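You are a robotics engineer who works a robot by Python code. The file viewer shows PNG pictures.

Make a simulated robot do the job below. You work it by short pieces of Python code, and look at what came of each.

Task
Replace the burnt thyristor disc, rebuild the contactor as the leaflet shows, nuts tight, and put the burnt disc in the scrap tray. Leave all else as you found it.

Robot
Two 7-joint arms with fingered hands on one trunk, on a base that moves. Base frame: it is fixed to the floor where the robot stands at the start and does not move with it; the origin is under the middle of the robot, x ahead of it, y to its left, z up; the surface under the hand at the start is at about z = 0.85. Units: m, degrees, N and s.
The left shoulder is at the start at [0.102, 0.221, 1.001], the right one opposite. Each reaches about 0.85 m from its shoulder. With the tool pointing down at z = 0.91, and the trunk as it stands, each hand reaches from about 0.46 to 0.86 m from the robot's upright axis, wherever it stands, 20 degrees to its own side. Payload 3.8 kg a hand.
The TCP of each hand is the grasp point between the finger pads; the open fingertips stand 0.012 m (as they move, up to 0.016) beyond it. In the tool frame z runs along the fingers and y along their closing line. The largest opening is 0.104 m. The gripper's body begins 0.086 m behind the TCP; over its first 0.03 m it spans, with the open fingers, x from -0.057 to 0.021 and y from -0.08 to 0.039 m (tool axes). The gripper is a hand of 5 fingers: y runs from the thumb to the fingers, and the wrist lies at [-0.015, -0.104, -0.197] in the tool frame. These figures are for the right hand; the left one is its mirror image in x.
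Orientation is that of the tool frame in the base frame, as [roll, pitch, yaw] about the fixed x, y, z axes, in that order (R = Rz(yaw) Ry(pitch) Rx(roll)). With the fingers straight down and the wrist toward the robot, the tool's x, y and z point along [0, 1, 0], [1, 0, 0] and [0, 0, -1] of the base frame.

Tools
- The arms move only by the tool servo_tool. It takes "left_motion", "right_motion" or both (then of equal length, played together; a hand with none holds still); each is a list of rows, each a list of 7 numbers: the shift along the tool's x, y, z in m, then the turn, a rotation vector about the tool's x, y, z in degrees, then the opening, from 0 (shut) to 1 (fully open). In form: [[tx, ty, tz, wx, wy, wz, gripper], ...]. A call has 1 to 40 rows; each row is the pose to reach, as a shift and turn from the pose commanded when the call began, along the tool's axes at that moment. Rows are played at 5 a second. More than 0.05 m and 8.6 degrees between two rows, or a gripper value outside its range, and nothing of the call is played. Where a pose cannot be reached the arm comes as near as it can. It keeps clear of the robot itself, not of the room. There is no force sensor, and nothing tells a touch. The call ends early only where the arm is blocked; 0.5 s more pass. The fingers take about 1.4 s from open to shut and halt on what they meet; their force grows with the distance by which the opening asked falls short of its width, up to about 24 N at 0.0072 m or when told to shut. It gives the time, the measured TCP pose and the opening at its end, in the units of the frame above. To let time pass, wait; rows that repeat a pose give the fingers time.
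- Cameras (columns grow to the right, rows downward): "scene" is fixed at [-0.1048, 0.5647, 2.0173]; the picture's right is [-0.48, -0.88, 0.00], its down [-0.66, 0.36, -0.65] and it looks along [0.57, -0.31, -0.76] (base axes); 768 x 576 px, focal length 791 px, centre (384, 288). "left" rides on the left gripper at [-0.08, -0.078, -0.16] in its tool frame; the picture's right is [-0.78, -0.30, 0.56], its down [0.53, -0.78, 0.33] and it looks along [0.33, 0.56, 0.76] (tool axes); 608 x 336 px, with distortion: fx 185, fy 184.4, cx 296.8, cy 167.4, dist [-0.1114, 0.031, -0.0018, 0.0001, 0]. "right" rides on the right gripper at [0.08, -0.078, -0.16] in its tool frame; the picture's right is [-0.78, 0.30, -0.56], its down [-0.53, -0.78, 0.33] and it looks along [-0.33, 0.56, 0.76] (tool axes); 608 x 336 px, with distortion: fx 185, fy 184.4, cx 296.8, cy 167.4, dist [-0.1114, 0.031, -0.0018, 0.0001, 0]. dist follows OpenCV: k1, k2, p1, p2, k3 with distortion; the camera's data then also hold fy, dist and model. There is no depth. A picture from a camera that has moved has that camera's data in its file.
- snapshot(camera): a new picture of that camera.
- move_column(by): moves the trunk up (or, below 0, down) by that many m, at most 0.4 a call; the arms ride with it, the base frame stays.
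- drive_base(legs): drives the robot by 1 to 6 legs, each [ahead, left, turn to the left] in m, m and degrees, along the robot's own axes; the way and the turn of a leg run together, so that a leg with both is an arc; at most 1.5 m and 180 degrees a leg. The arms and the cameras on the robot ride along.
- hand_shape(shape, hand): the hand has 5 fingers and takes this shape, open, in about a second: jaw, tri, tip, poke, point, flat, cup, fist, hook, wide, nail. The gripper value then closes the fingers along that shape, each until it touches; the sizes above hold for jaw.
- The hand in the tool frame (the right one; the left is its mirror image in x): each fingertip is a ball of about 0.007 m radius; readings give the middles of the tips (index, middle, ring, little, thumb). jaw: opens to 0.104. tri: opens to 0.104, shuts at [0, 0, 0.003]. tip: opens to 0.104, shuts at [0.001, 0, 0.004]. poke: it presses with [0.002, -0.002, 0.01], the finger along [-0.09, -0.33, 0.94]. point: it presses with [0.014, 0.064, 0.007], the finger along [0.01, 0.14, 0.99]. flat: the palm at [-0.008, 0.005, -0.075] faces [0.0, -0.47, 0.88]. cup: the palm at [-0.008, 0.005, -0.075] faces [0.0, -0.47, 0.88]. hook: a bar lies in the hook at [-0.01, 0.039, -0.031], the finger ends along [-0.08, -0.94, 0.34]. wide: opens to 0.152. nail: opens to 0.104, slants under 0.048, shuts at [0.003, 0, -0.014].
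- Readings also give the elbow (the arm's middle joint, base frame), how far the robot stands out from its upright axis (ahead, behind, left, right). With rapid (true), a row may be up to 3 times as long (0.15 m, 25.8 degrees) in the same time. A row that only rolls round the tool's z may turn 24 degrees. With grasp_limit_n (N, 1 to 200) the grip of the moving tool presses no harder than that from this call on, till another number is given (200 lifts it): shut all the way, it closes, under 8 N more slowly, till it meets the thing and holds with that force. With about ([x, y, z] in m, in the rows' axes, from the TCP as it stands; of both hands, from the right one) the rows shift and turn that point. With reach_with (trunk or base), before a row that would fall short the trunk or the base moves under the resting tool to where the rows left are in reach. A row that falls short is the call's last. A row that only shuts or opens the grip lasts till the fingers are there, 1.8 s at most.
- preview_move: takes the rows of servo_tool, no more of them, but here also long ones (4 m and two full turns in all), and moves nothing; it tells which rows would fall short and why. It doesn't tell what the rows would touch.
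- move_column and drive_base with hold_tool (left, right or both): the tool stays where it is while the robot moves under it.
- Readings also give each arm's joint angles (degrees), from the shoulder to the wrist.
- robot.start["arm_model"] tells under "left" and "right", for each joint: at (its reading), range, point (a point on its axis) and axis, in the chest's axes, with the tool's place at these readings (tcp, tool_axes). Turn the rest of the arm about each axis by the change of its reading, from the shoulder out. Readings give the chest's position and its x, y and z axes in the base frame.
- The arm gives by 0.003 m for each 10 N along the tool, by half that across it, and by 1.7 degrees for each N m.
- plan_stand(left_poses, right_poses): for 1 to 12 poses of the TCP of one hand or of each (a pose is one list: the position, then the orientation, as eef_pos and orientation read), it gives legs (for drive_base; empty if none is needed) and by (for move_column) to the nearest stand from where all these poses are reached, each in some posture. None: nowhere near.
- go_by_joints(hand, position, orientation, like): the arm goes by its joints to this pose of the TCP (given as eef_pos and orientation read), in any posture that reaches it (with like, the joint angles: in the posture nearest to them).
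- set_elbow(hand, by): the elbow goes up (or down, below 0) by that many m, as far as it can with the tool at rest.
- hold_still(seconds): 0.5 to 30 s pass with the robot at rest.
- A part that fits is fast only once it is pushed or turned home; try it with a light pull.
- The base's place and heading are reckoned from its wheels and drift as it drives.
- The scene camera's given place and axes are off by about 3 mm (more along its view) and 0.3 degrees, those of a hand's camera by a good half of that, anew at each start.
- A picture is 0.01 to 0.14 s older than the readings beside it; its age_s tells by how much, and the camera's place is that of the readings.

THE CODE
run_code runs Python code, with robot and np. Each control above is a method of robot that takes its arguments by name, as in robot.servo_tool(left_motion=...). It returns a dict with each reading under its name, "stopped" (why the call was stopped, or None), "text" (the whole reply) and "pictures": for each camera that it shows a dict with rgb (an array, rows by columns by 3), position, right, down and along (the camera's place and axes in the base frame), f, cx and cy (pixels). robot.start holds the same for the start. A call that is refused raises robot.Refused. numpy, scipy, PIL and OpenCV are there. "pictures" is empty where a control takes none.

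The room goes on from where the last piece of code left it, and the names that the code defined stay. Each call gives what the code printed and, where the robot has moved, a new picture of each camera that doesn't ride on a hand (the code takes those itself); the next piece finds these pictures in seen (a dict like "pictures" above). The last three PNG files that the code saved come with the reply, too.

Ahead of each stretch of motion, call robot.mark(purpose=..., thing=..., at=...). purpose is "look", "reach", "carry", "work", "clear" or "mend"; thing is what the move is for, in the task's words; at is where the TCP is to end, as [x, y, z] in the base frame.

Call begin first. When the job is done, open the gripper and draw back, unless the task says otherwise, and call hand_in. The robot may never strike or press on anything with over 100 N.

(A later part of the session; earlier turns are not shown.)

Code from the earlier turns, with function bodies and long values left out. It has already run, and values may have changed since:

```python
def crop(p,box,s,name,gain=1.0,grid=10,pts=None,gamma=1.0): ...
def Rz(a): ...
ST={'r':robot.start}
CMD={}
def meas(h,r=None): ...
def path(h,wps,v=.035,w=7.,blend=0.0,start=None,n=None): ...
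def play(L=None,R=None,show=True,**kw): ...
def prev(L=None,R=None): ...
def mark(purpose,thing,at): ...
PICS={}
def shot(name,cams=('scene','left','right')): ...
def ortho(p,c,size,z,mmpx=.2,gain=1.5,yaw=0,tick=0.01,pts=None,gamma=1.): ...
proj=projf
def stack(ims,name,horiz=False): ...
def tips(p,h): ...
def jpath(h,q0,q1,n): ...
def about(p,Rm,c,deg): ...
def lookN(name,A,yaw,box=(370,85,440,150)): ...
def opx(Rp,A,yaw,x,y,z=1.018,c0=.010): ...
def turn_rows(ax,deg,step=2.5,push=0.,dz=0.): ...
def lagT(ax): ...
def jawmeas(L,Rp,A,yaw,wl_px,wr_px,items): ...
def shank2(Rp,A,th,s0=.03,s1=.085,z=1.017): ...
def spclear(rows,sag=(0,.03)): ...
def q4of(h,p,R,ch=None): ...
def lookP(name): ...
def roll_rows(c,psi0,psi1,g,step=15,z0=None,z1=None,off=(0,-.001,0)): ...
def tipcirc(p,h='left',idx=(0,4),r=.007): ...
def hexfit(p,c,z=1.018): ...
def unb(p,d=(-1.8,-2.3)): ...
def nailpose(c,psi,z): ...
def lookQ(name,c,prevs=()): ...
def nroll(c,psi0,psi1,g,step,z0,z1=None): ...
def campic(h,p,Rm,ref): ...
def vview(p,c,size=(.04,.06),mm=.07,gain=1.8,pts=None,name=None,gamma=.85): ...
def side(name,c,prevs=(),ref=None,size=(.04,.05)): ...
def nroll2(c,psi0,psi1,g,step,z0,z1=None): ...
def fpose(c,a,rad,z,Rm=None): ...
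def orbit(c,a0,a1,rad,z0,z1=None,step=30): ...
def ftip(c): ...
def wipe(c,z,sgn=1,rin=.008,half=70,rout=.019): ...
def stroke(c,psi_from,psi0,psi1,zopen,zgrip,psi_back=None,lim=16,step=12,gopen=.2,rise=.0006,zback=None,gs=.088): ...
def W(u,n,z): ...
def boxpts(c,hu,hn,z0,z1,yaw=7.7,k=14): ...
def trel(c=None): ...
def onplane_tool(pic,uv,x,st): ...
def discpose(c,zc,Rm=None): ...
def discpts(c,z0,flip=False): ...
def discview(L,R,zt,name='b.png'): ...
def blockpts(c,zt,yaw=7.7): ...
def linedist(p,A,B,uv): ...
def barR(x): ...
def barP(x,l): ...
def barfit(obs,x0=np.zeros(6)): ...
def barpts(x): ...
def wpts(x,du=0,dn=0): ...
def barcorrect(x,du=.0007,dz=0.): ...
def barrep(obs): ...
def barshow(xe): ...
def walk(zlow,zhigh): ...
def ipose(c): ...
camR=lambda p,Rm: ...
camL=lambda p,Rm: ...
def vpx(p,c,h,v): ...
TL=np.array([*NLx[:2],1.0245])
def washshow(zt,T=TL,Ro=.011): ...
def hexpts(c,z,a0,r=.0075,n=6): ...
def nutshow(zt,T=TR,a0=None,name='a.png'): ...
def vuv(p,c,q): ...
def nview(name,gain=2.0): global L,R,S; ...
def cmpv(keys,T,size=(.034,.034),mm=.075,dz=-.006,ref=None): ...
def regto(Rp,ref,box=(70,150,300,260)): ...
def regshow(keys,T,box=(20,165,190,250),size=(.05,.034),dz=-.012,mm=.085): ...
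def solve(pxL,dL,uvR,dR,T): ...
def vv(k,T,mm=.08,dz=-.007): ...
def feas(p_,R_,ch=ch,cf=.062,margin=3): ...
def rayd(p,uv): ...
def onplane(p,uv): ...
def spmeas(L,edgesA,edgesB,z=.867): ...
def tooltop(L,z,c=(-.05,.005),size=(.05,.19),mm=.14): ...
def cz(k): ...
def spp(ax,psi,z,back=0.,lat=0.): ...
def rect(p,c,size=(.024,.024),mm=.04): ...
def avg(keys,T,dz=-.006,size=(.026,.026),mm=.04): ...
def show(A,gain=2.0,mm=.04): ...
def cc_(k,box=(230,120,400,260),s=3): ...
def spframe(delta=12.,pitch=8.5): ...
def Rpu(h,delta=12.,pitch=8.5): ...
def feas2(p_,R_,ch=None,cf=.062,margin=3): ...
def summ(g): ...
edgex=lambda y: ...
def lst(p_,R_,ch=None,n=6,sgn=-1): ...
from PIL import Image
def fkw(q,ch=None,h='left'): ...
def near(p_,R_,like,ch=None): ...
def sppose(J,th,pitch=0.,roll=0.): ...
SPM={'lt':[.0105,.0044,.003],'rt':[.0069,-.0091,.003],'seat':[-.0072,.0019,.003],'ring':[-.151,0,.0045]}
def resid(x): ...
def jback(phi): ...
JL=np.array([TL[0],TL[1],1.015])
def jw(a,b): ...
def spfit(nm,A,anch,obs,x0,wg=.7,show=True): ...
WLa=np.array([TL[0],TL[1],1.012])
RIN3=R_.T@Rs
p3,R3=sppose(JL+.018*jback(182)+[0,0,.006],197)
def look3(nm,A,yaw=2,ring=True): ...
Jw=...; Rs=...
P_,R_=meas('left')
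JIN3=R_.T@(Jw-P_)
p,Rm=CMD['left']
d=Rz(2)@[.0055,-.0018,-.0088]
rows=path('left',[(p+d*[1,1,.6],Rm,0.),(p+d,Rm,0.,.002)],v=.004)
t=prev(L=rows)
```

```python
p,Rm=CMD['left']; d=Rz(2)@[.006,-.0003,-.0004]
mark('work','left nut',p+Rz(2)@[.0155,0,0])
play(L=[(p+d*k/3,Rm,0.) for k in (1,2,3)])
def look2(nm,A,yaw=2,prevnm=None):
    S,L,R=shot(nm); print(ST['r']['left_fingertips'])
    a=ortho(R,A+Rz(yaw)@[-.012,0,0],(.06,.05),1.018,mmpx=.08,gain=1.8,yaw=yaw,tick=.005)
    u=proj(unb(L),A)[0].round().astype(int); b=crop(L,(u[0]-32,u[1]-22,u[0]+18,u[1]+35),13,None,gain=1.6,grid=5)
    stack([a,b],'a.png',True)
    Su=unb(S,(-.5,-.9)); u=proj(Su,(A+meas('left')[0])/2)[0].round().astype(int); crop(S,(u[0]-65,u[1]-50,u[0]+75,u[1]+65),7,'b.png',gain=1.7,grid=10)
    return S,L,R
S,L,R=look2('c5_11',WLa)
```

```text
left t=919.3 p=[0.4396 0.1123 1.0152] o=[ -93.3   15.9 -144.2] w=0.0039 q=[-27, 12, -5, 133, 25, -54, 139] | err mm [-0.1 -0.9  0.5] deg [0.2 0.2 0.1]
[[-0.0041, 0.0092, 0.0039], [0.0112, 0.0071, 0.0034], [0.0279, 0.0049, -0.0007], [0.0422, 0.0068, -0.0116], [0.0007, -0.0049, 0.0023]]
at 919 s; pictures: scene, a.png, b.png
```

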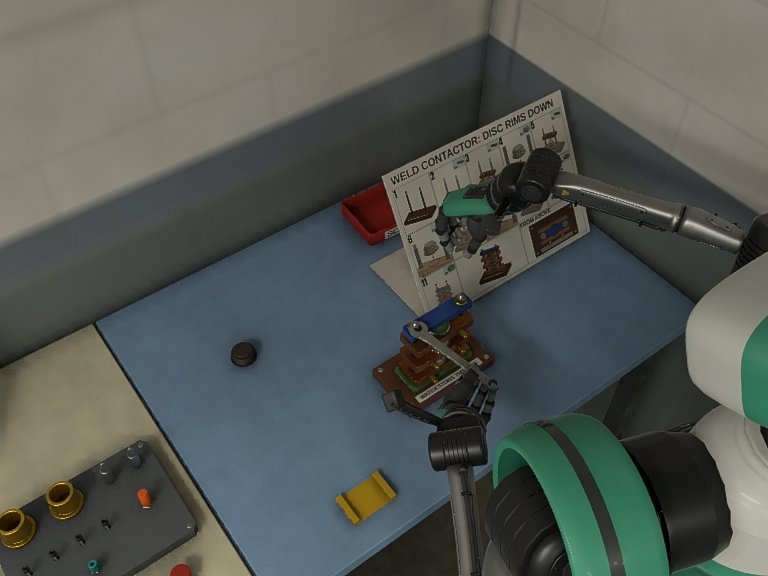

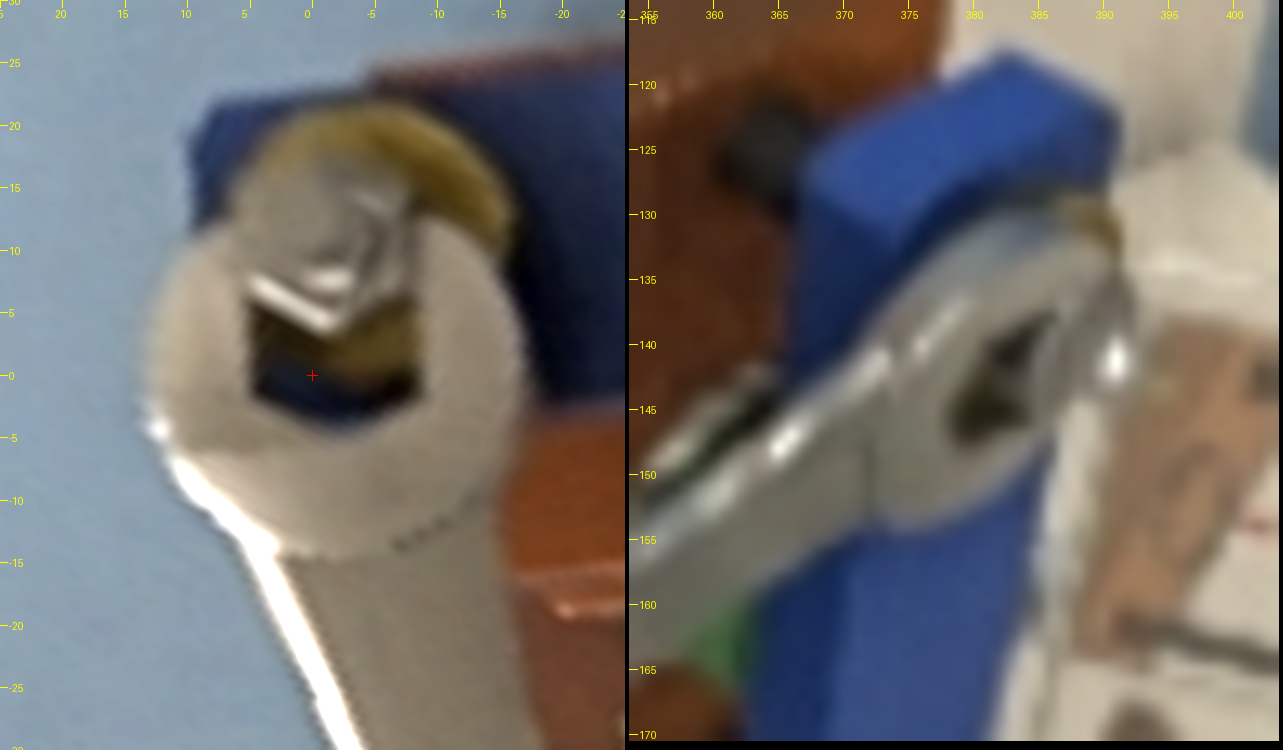

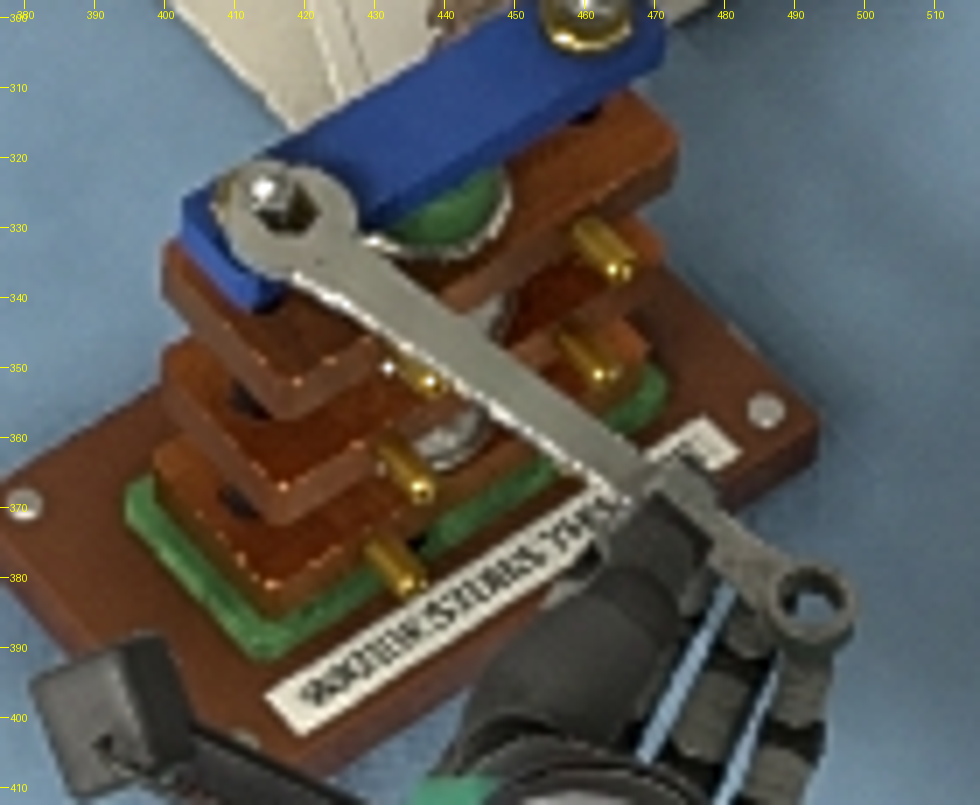

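```python
p,Rm=CMD['left']; d=Rz(2)@[.0083,0,-.0003]
play(L=[(p+d*k/3,Rm,0.) for k in (1,2,3)])
S,L,R=look2('c5_12',WLa)
```

```text
left t=920.1 p=[0.447  0.114  1.0148] o=[ -93.3   16.  -144.3] w=0.0033 q=[-26, 12, -5, 131, 25, -55, 139] | err mm [-1.   0.5  0.4] deg [ 0.2  0.1 -0. ]
[[-0.0041, 0.0092, 0.0039], [0.0116, 0.007, 0.0031], [0.0279, 0.0049, -0.0007], [0.0422, 0.0068, -0.0116], [0.0007, -0.0049, 0.0023]]
at 920 s; pictures: scene, a.png, b.png
```

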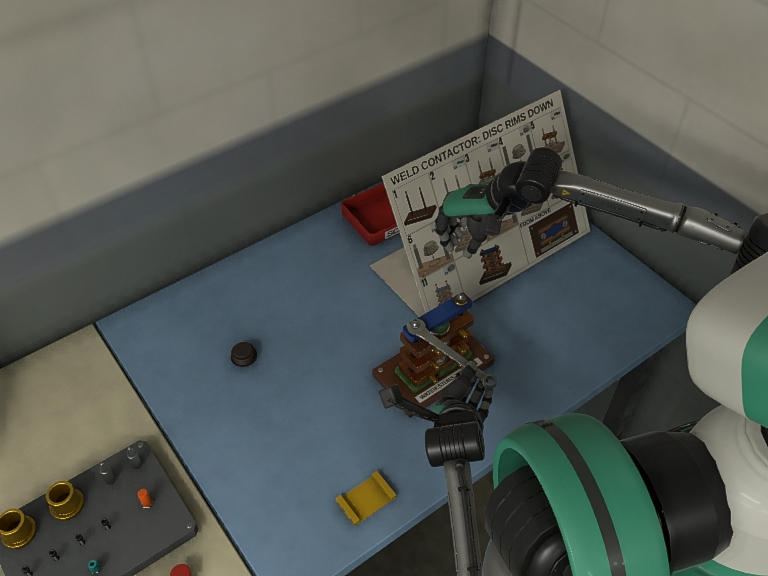

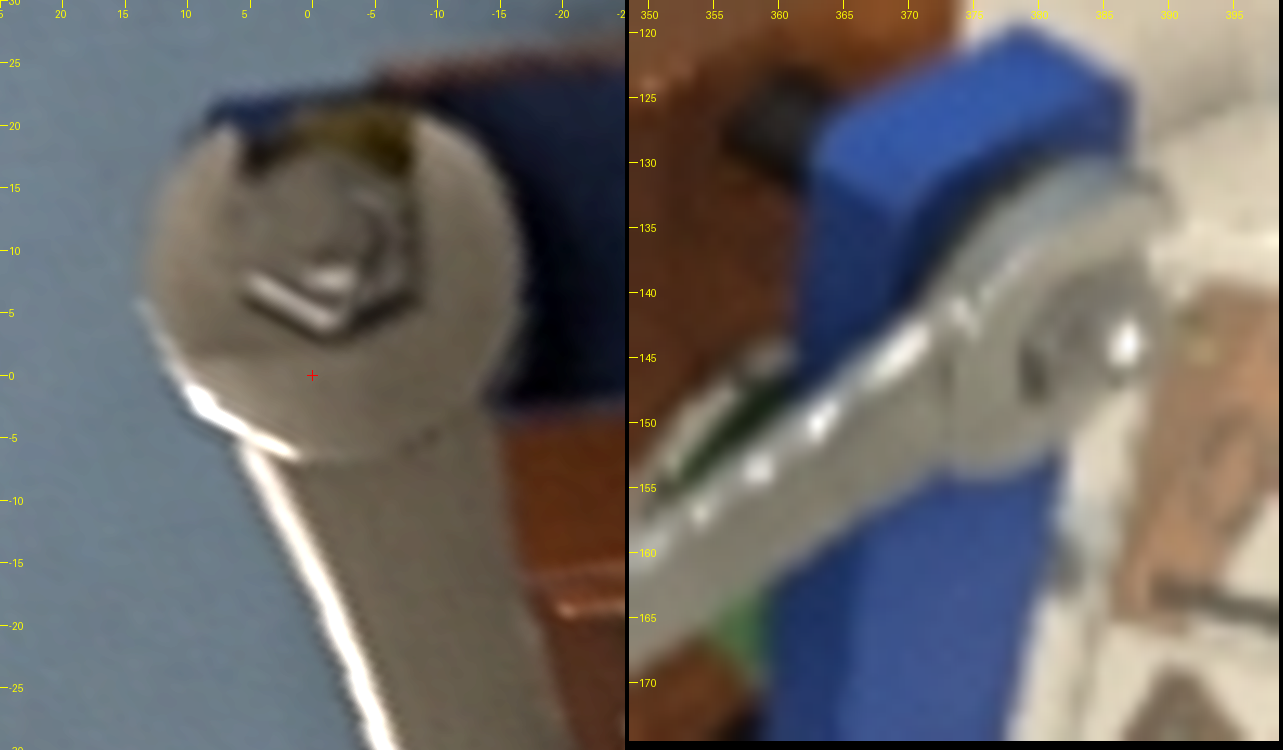

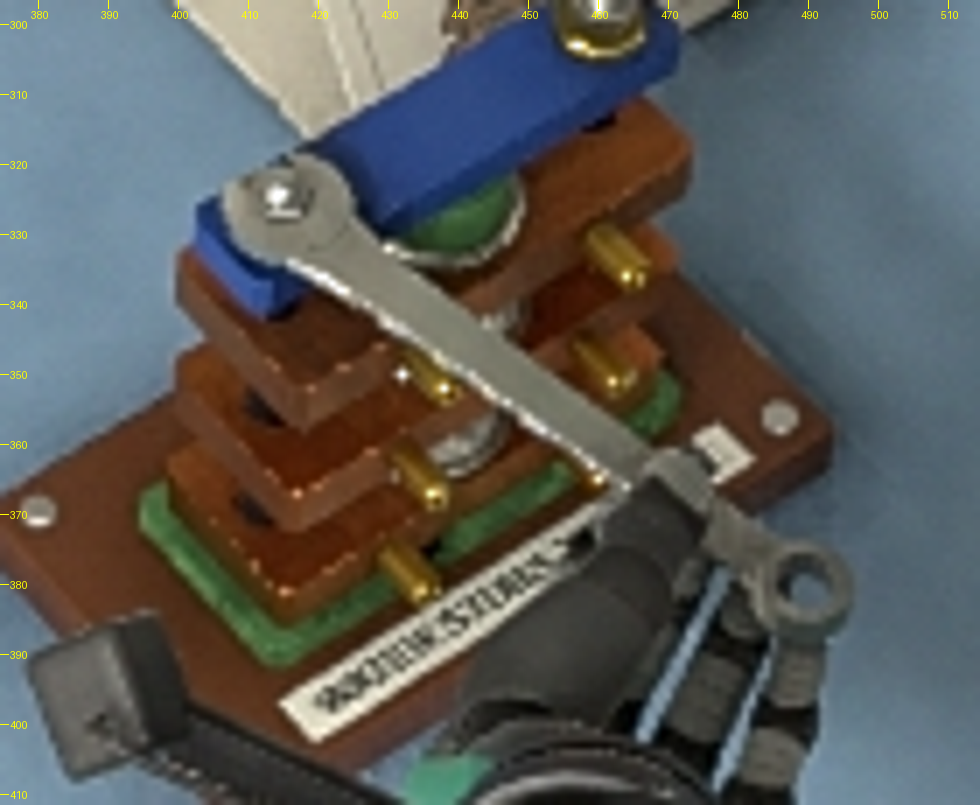

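```python
p,Rm=CMD['left']; Jc=p+Rm@JIN3; print((Jc-WLa)*1e3)
AXL=np.array([TL[0],TL[1],1.015])+[.0003,0,0]
TH=197.
def turnlook(nm,ax,A,deg,step=2.,push=0.,dz=0.):
    global TH
    rows=turn_rows(ax,deg,step,push,dz); t=prev(L=rows); assert t.startswith('every'),t
    mark('work','nut',rows[-1][0])
    play(L=rows); TH+=deg; print('TH',TH,lagT(ax))
    S,L,R=shot(nm); print(ST['r']['left_fingertips'])
    a=ortho(R,A+Rz(TH-195)@[-.012,0,0],(.06,.05),1.018,mmpx=.08,gain=1.8,yaw=TH-195,tick=.005)
    Su=unb(S,(-.5,-.9)); b=ortho(Su,A+Rz(TH-180)@[-.075,0,0],(.2,.07),1.018,mmpx=.2667,gain=1.6,yaw=TH-180,tick=.01)
    c=crop(L,(280,115,400,215),7,None,gain=1.6,grid=10)
    stack([a,b,c],'a.png',True); return S,L,R
S0=PICS['c5_12','s']; ortho(unb(S0,(-.5,-.9)),WLa+Rz(TH-180)@[-.075,0,0],(.2,.07),1.018,mmpx=.2667,gain=1.6,yaw=TH-180,tick=.01).save('b.png')
S,L,R=turnlook('c5_13',AXL,WLa,-6,push=.0005)
```

```text
[ 0.6282 -2.1711  1.55  ]
left t=921.3 p=[0.4434 0.1254 1.0141] o=[ -93.    15.6 -150. ] w=0.0018 q=[-26, 19, -2, 130, 38, -55, 133] | err mm [-2.3  0.3 -0.3] deg [-0.2  0.3  0.2]
TH 191.0 lag tang -0.7 rad 2.2 z -0.3
[[-0.0107, 0.0086, 0.0037], [0.0116, 0.007, 0.0031], [0.0264, 0.0041, -0.0012], [0.0422, 0.0068, -0.0116], [0.0003, -0.0062, 0.0018]]
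at 921 s; pictures: scene, b.png, a.png
```

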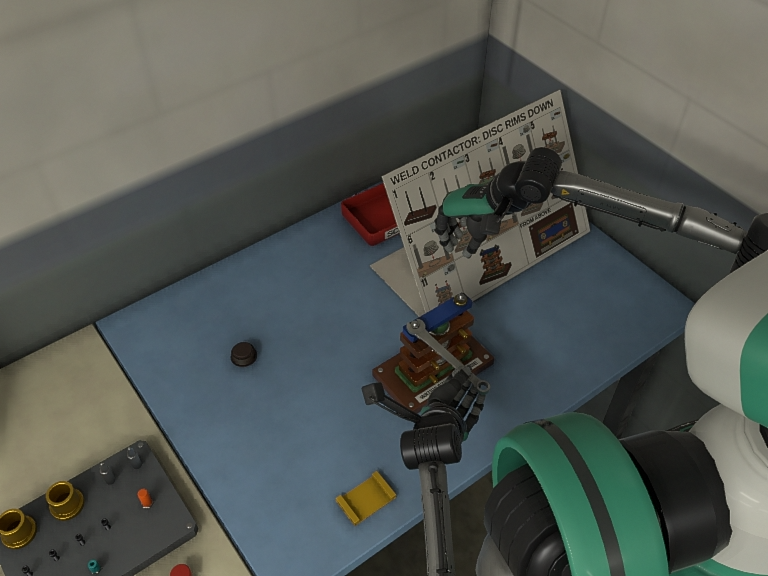

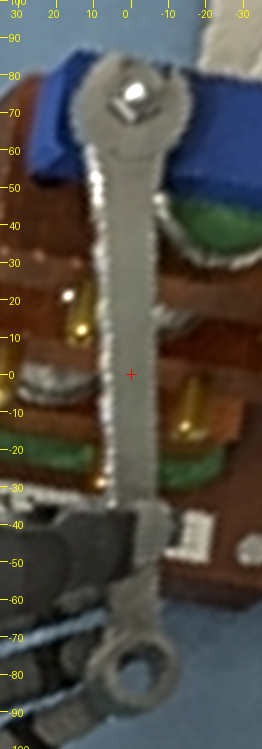

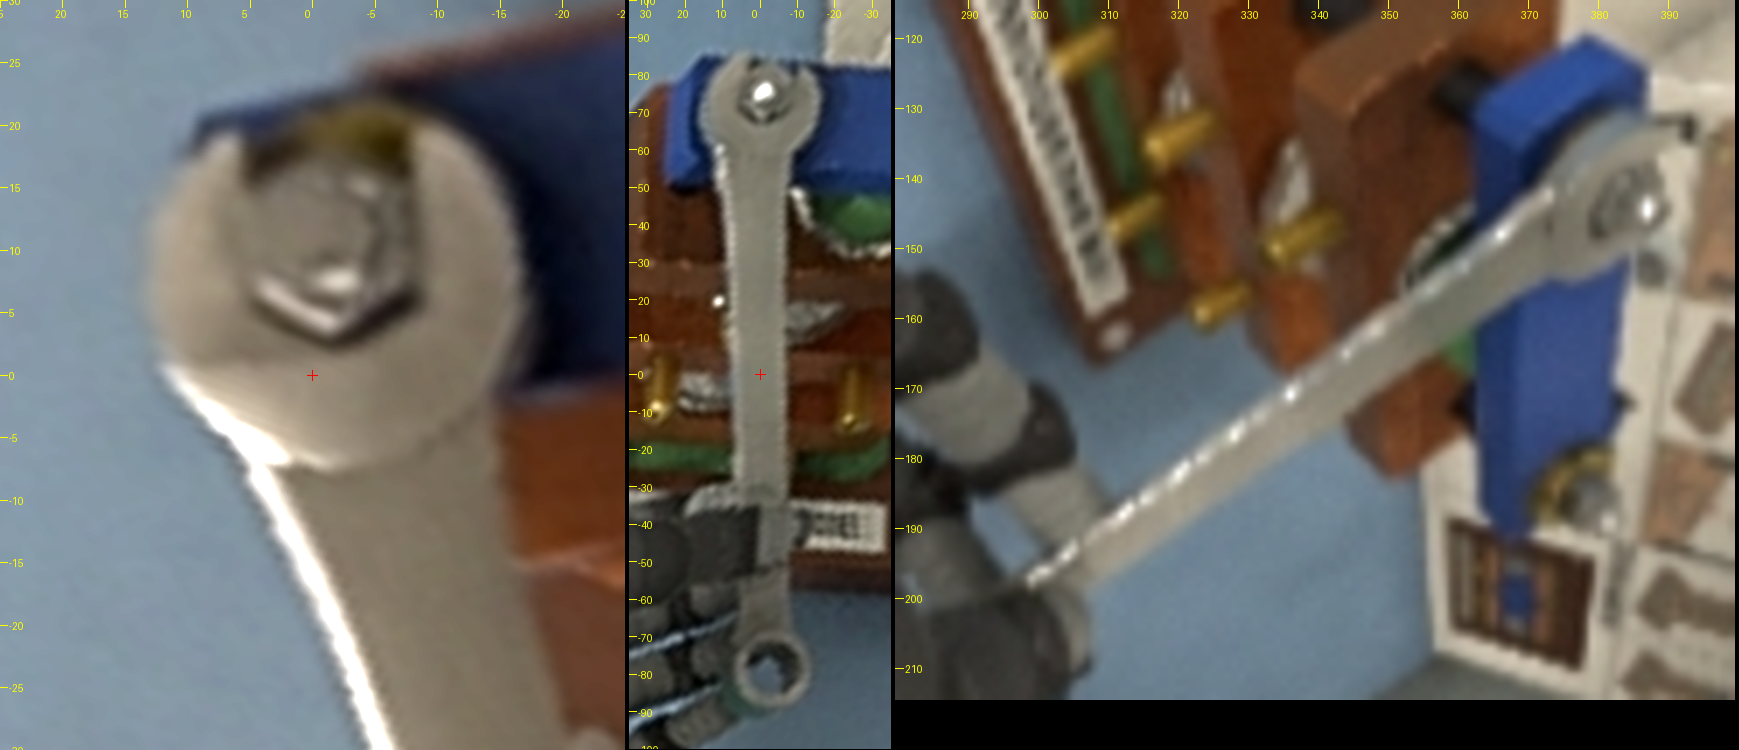

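```python
S,L,R=turnlook('c5_14',AXL,WLa,-9,step=2.25)
```

```text
left t=922.8 p=[0.4419 0.1431 1.0137] o=[ -93.    16.1 -159.4] w=0.0009 q=[-24, 27, 2, 127, 54, -55, 122] | err mm [-1.9  0.3 -0.7] deg [ 0.  -0.1 -0.2]
TH 182.0 lag tang -0.4 rad 1.9 z -0.7
[[-0.0068, 0.0105, 0.0044], [0.0111, 0.007, 0.0027], [0.027, 0.0052, -0.0011], [0.0426, 0.0062, -0.0118], [-0.0005, -0.0053, 0.0027]]
at 923 s; pictures: scene, a.png
```

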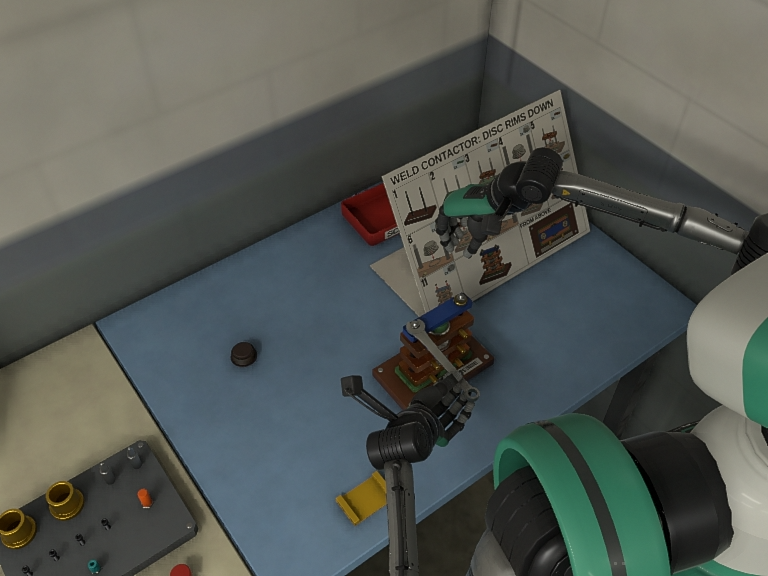

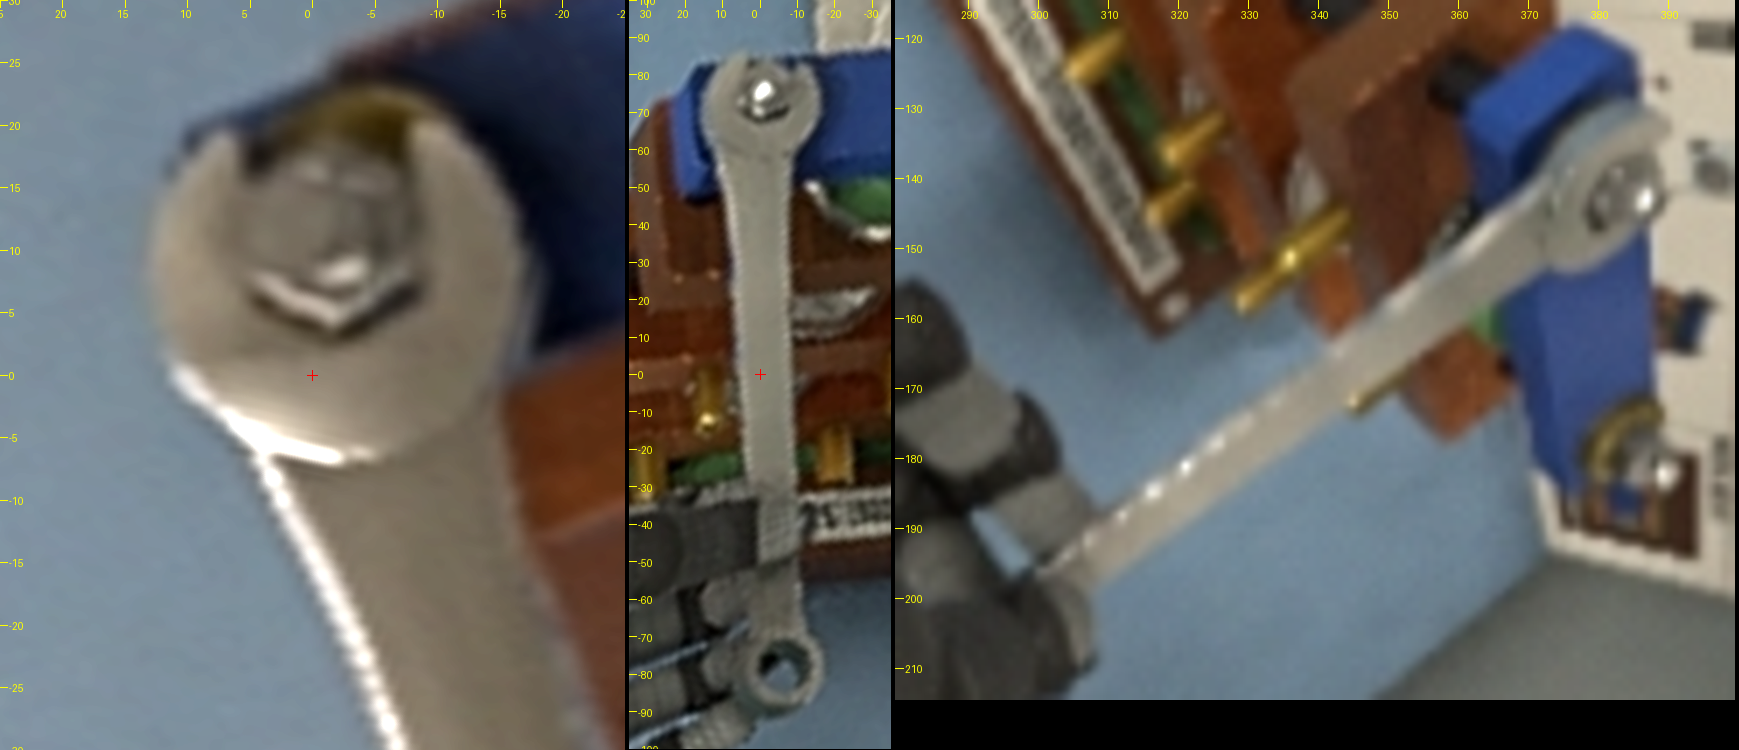

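```python
S,L,R=turnlook('c5_15',AXL,WLa,-8,step=2.)
```

```text
left t=924.1 p=[0.4427 0.1578 1.0148] o=[ -93.1   15.9 -167.3] w=0.0000 q=[-22, 32, 5, 122, 68, -59, 112] | err mm [-1.7 -0.7  0.4] deg [ 0.   0.1 -0.1]
TH 174.0 lag tang 0.9 rad 1.7 z 0.4
[[-0.0055, 0.0093, 0.0044], [0.0118, 0.0061, 0.0029], [0.0276, 0.0042, -0.0018], [0.0434, 0.0055, -0.0119], [0.0002, -0.0054, 0.0028]]
at 924 s; pictures: scene, a.png
```

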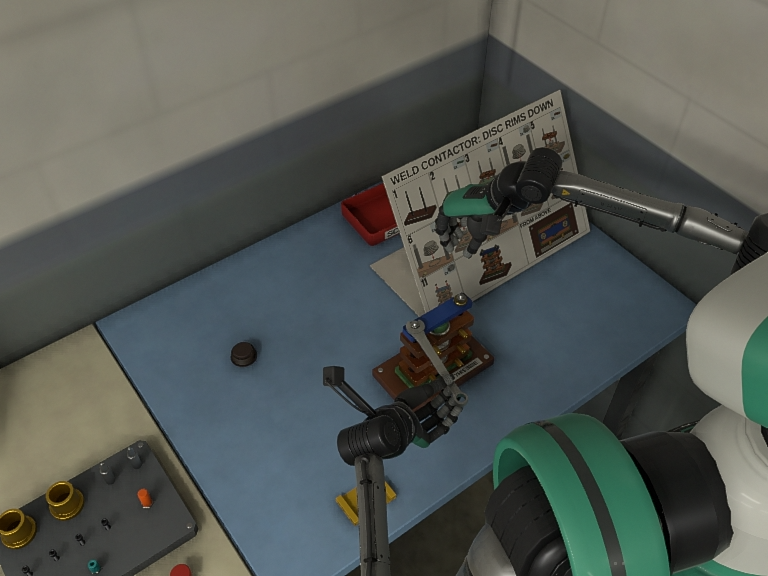

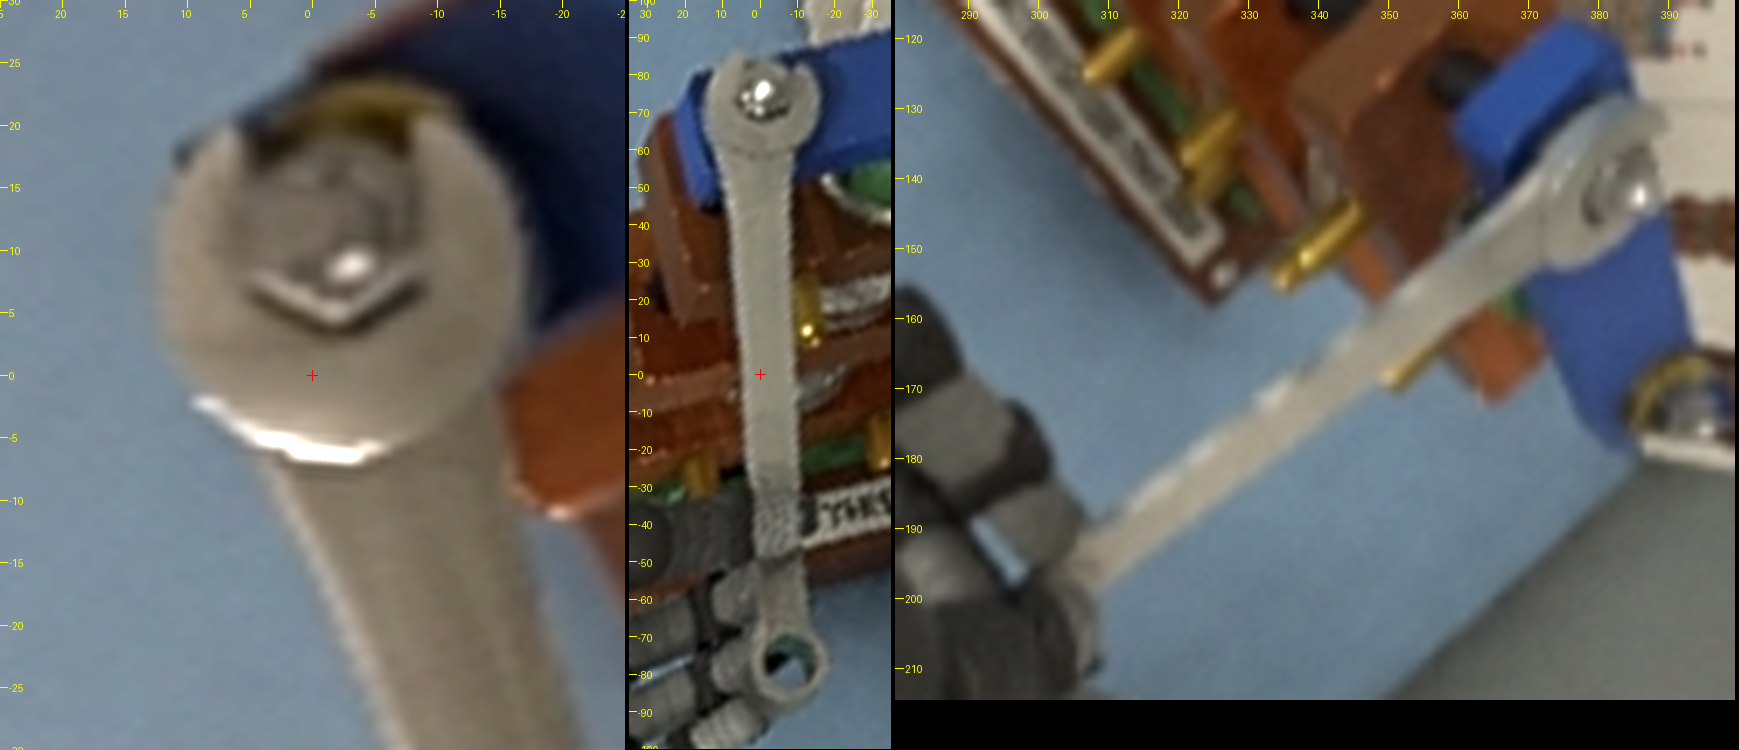

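```python
S,L,R=turnlook('c5_16',AXL,WLa,-6,step=2.)
```

```text
left t=925.1 p=[0.4442 0.1703 1.0156] o=[ -93.2   15.8 -173.4] w=0.0000 q=[-19, 36, 6, 118, 76, -62, 105] | err mm [-2.2  0.1  1.2] deg [ 0.1  0.2 -0.1]
TH 168.0 lag tang 0.3 rad 2.1 z 1.2
[[-0.0055, 0.0093, 0.0044], [0.0118, 0.0061, 0.0029], [0.0272, 0.0045, -0.0013], [0.0434, 0.0055, -0.0119], [0.0002, -0.0054, 0.0028]]
at 925 s; pictures: scene, a.png
```

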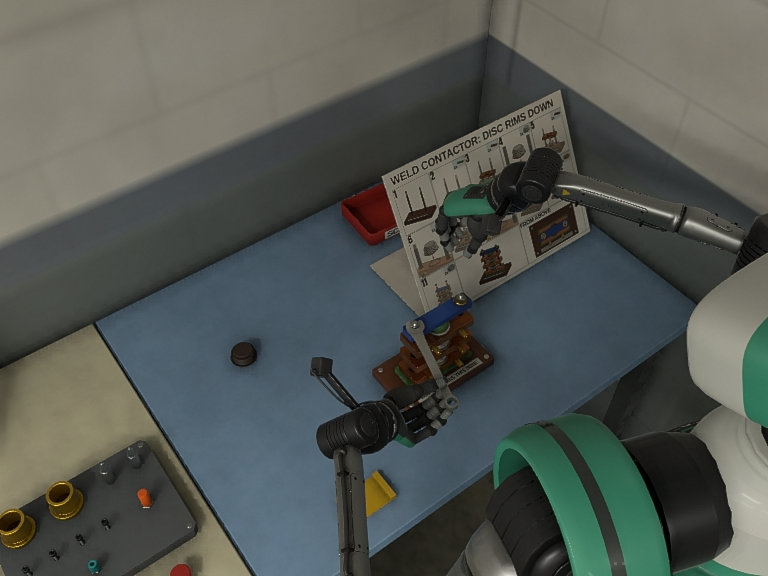

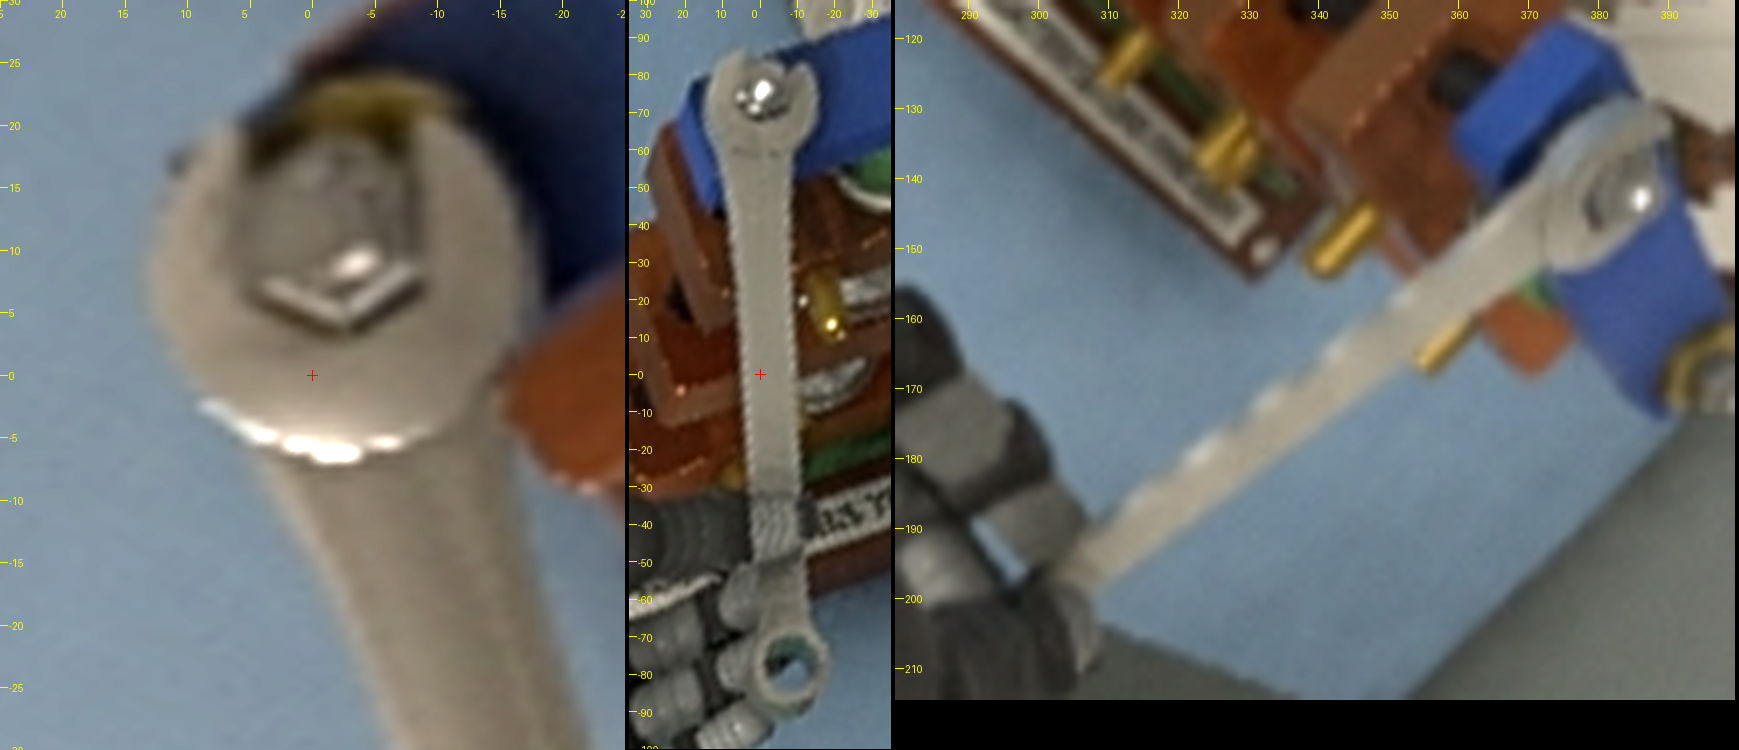

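```python
S,L,R=turnlook('c5_17',AXL,WLa,-9,step=2.25,push=.0005)
print(prev(L=turn_rows(AXL,-45,3))[:400])
```

```text
left t=926.2 p=[0.4498 0.1851 1.0146] o=[-93.1  15.6 177.6] w=0.0000 q=[-13, 39, 5, 110, 85, -70, 94] | err mm [-2.2 -1.9  0.2] deg [ 0.1  0.4 -0.2]
TH 159.0 lag tang 2.5 rad 1.3 z 0.2
[[-0.0055, 0.0093, 0.0044], [0.0118, 0.0061, 0.0029], [0.0272, 0.0045, -0.0013], [0.0421, 0.0052, -0.0121], [0.0008, -0.0062, 0.0036]]
every row is in reach
left fingertips at the last pose, as now bent (base frame): [[0.513, 0.241, 1.007], [0.502, 0.254, 1.005], [0.495, 0.268, 1.003], [0.493, 0.286, 0.999], [0.506, 0.248, 1.02]]
at 926 s; pictures: scene, a.png
```

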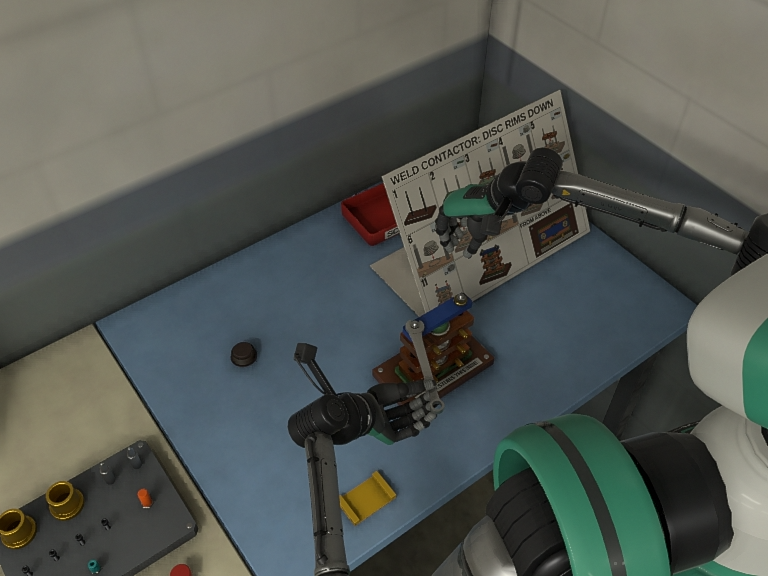

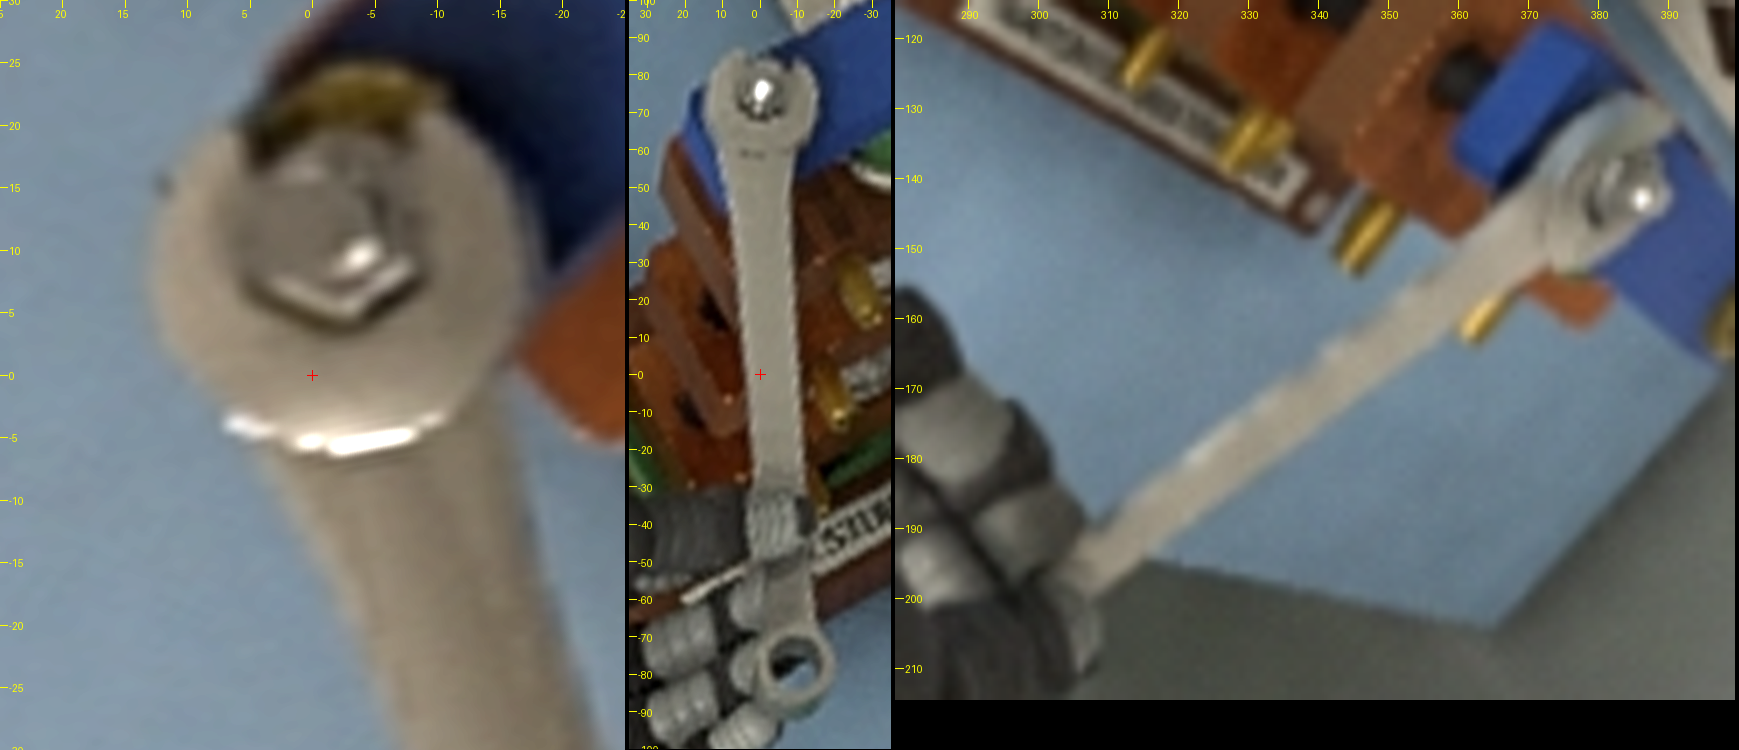

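```python
S,L,R=turnlook('c5_18',AXL,WLa,-6,step=2.)
```

```text
left t=927.1 p=[0.453  0.197  1.0146] o=[-93.1  16.1 171.6] w=0.0000 q=[-8, 41, 3, 104, 89, -75, 88] | err mm [-3.8 -0.7  0.2] deg [ 0.  -0.1 -0.2]
TH 153.0 lag tang 2.3 rad 3.1 z 0.2
[[-0.0055, 0.0093, 0.0044], [0.0118, 0.0061, 0.0029], [0.0272, 0.0045, -0.0013], [0.0432, 0.0047, -0.0112], [0.0008, -0.0062, 0.0036]]
at 927 s; pictures: scene, a.png
```

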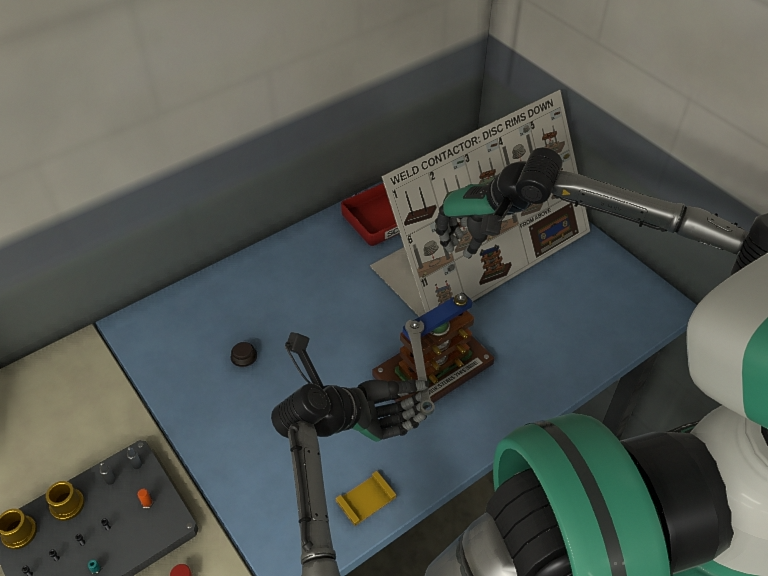

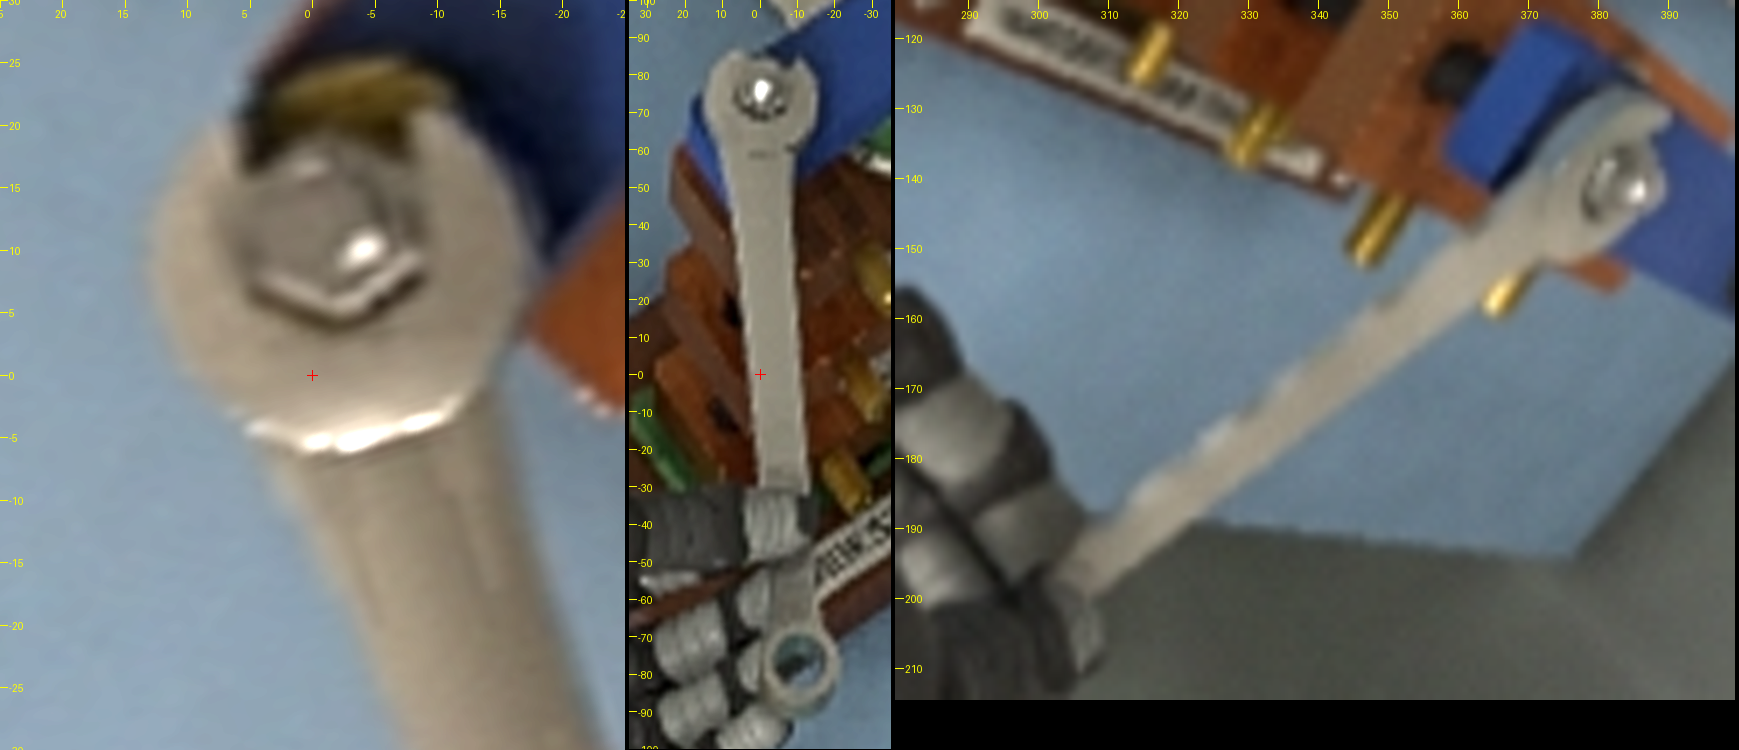

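```python
for nm,th,l in (('c5_12',197,-2),('c5_13',191,-3),('c5_14',182,-6.3),('c5_15',174,-7.5),('c5_16',168,-8),('c5_17',159,-9.5),('c5_18',153,-11)):
    T=tips(PICS[nm,'l'],'left'); loc=(T-WLa)@Rz(th-180)*1e3
    print(nm,th,'spanner th',round(th-np.degrees(l/151),1),[(round(a[0]),round(a[1]-l*(-a[0])/151,1),round(a[2]-3,1)) for a in loc[[0,1,2,4]]])
ims=[]
for nm,th in (('c5_12',197),('c5_14',182),('c5_16',168),('c5_18',153)):
    Su=unb(PICS[nm,'s'],(-.5,-.9)); ims.append(ortho(Su,WLa+Rz(th-180)@[-.125,0,0],(.09,.05),1.018,mmpx=.12,gain=1.8,yaw=th-180,tick=.005))
stack(ims,'a.png',True)
Image.fromarray(R['rgb']).resize((1216,672),Image.LANCZOS).save('r.png')
```

```text
c5_12 197 spanner th 197.8 [(-107, np.float64(1.6), np.float64(-8.1)), (-122, np.float64(-2.6), np.float64(-10.3)), (-138, np.float64(-4.1), np.float64(-12.6)), (-115, np.float64(-0.3), np.float64(4.2))]
c5_13 191 spanner th 192.1 [(-102, np.float64(4.3), np.float64(-6.5)), (-123, np.float64(-1.9), np.float64(-10.9)), (-138, np.float64(-2.6), np.float64(-11.9)), (-116, np.float64(0.9), np.float64(4.9))]
c5_14 182 spanner th 184.4 [(-104, np.float64(4.7), np.float64(-9.7)), (-122, np.float64(1.1), np.float64(-11.2)), (-138, np.float64(0.2), np.float64(-13.7)), (-114, np.float64(2.7), np.float64(3.8))]
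c5_15 174 spanner th 176.8 [(-106, np.float64(3.8), np.float64(-7.9)), (-123, np.float64(0.3), np.float64(-9.4)), (-139, np.float64(0.4), np.float64(-11.7)), (-115, np.float64(2.0), np.float64(4.8))]
c5_16 168 spanner th 171.0 [(-106, np.float64(4.8), np.float64(-7.1)), (-123, np.float64(1.4), np.float64(-8.6)), (-139, np.float64(1.2), np.float64(-11.1)), (-115, np.float64(3.0), np.float64(5.6))]
c5_17 159 spanner th 162.6 [(-105, np.float64(3.6), np.float64(-8.1)), (-122, np.float64(0.4), np.float64(-9.6)), (-138, np.float64(0.4), np.float64(-12.0)), (-115, np.float64(0.9), np.float64(5.2))]
c5_18 153 spanner th 157.2 [(-106, np.float64(5.0), np.float64(-8.0)), (-124, np.float64(1.9), np.float64(-9.7)), (-139, np.float64(2.1), np.float64(-12.2)), (-116, np.float64(2.4), np.float64(5.1))]
at 927 s; pictures: a.png, r.png
```

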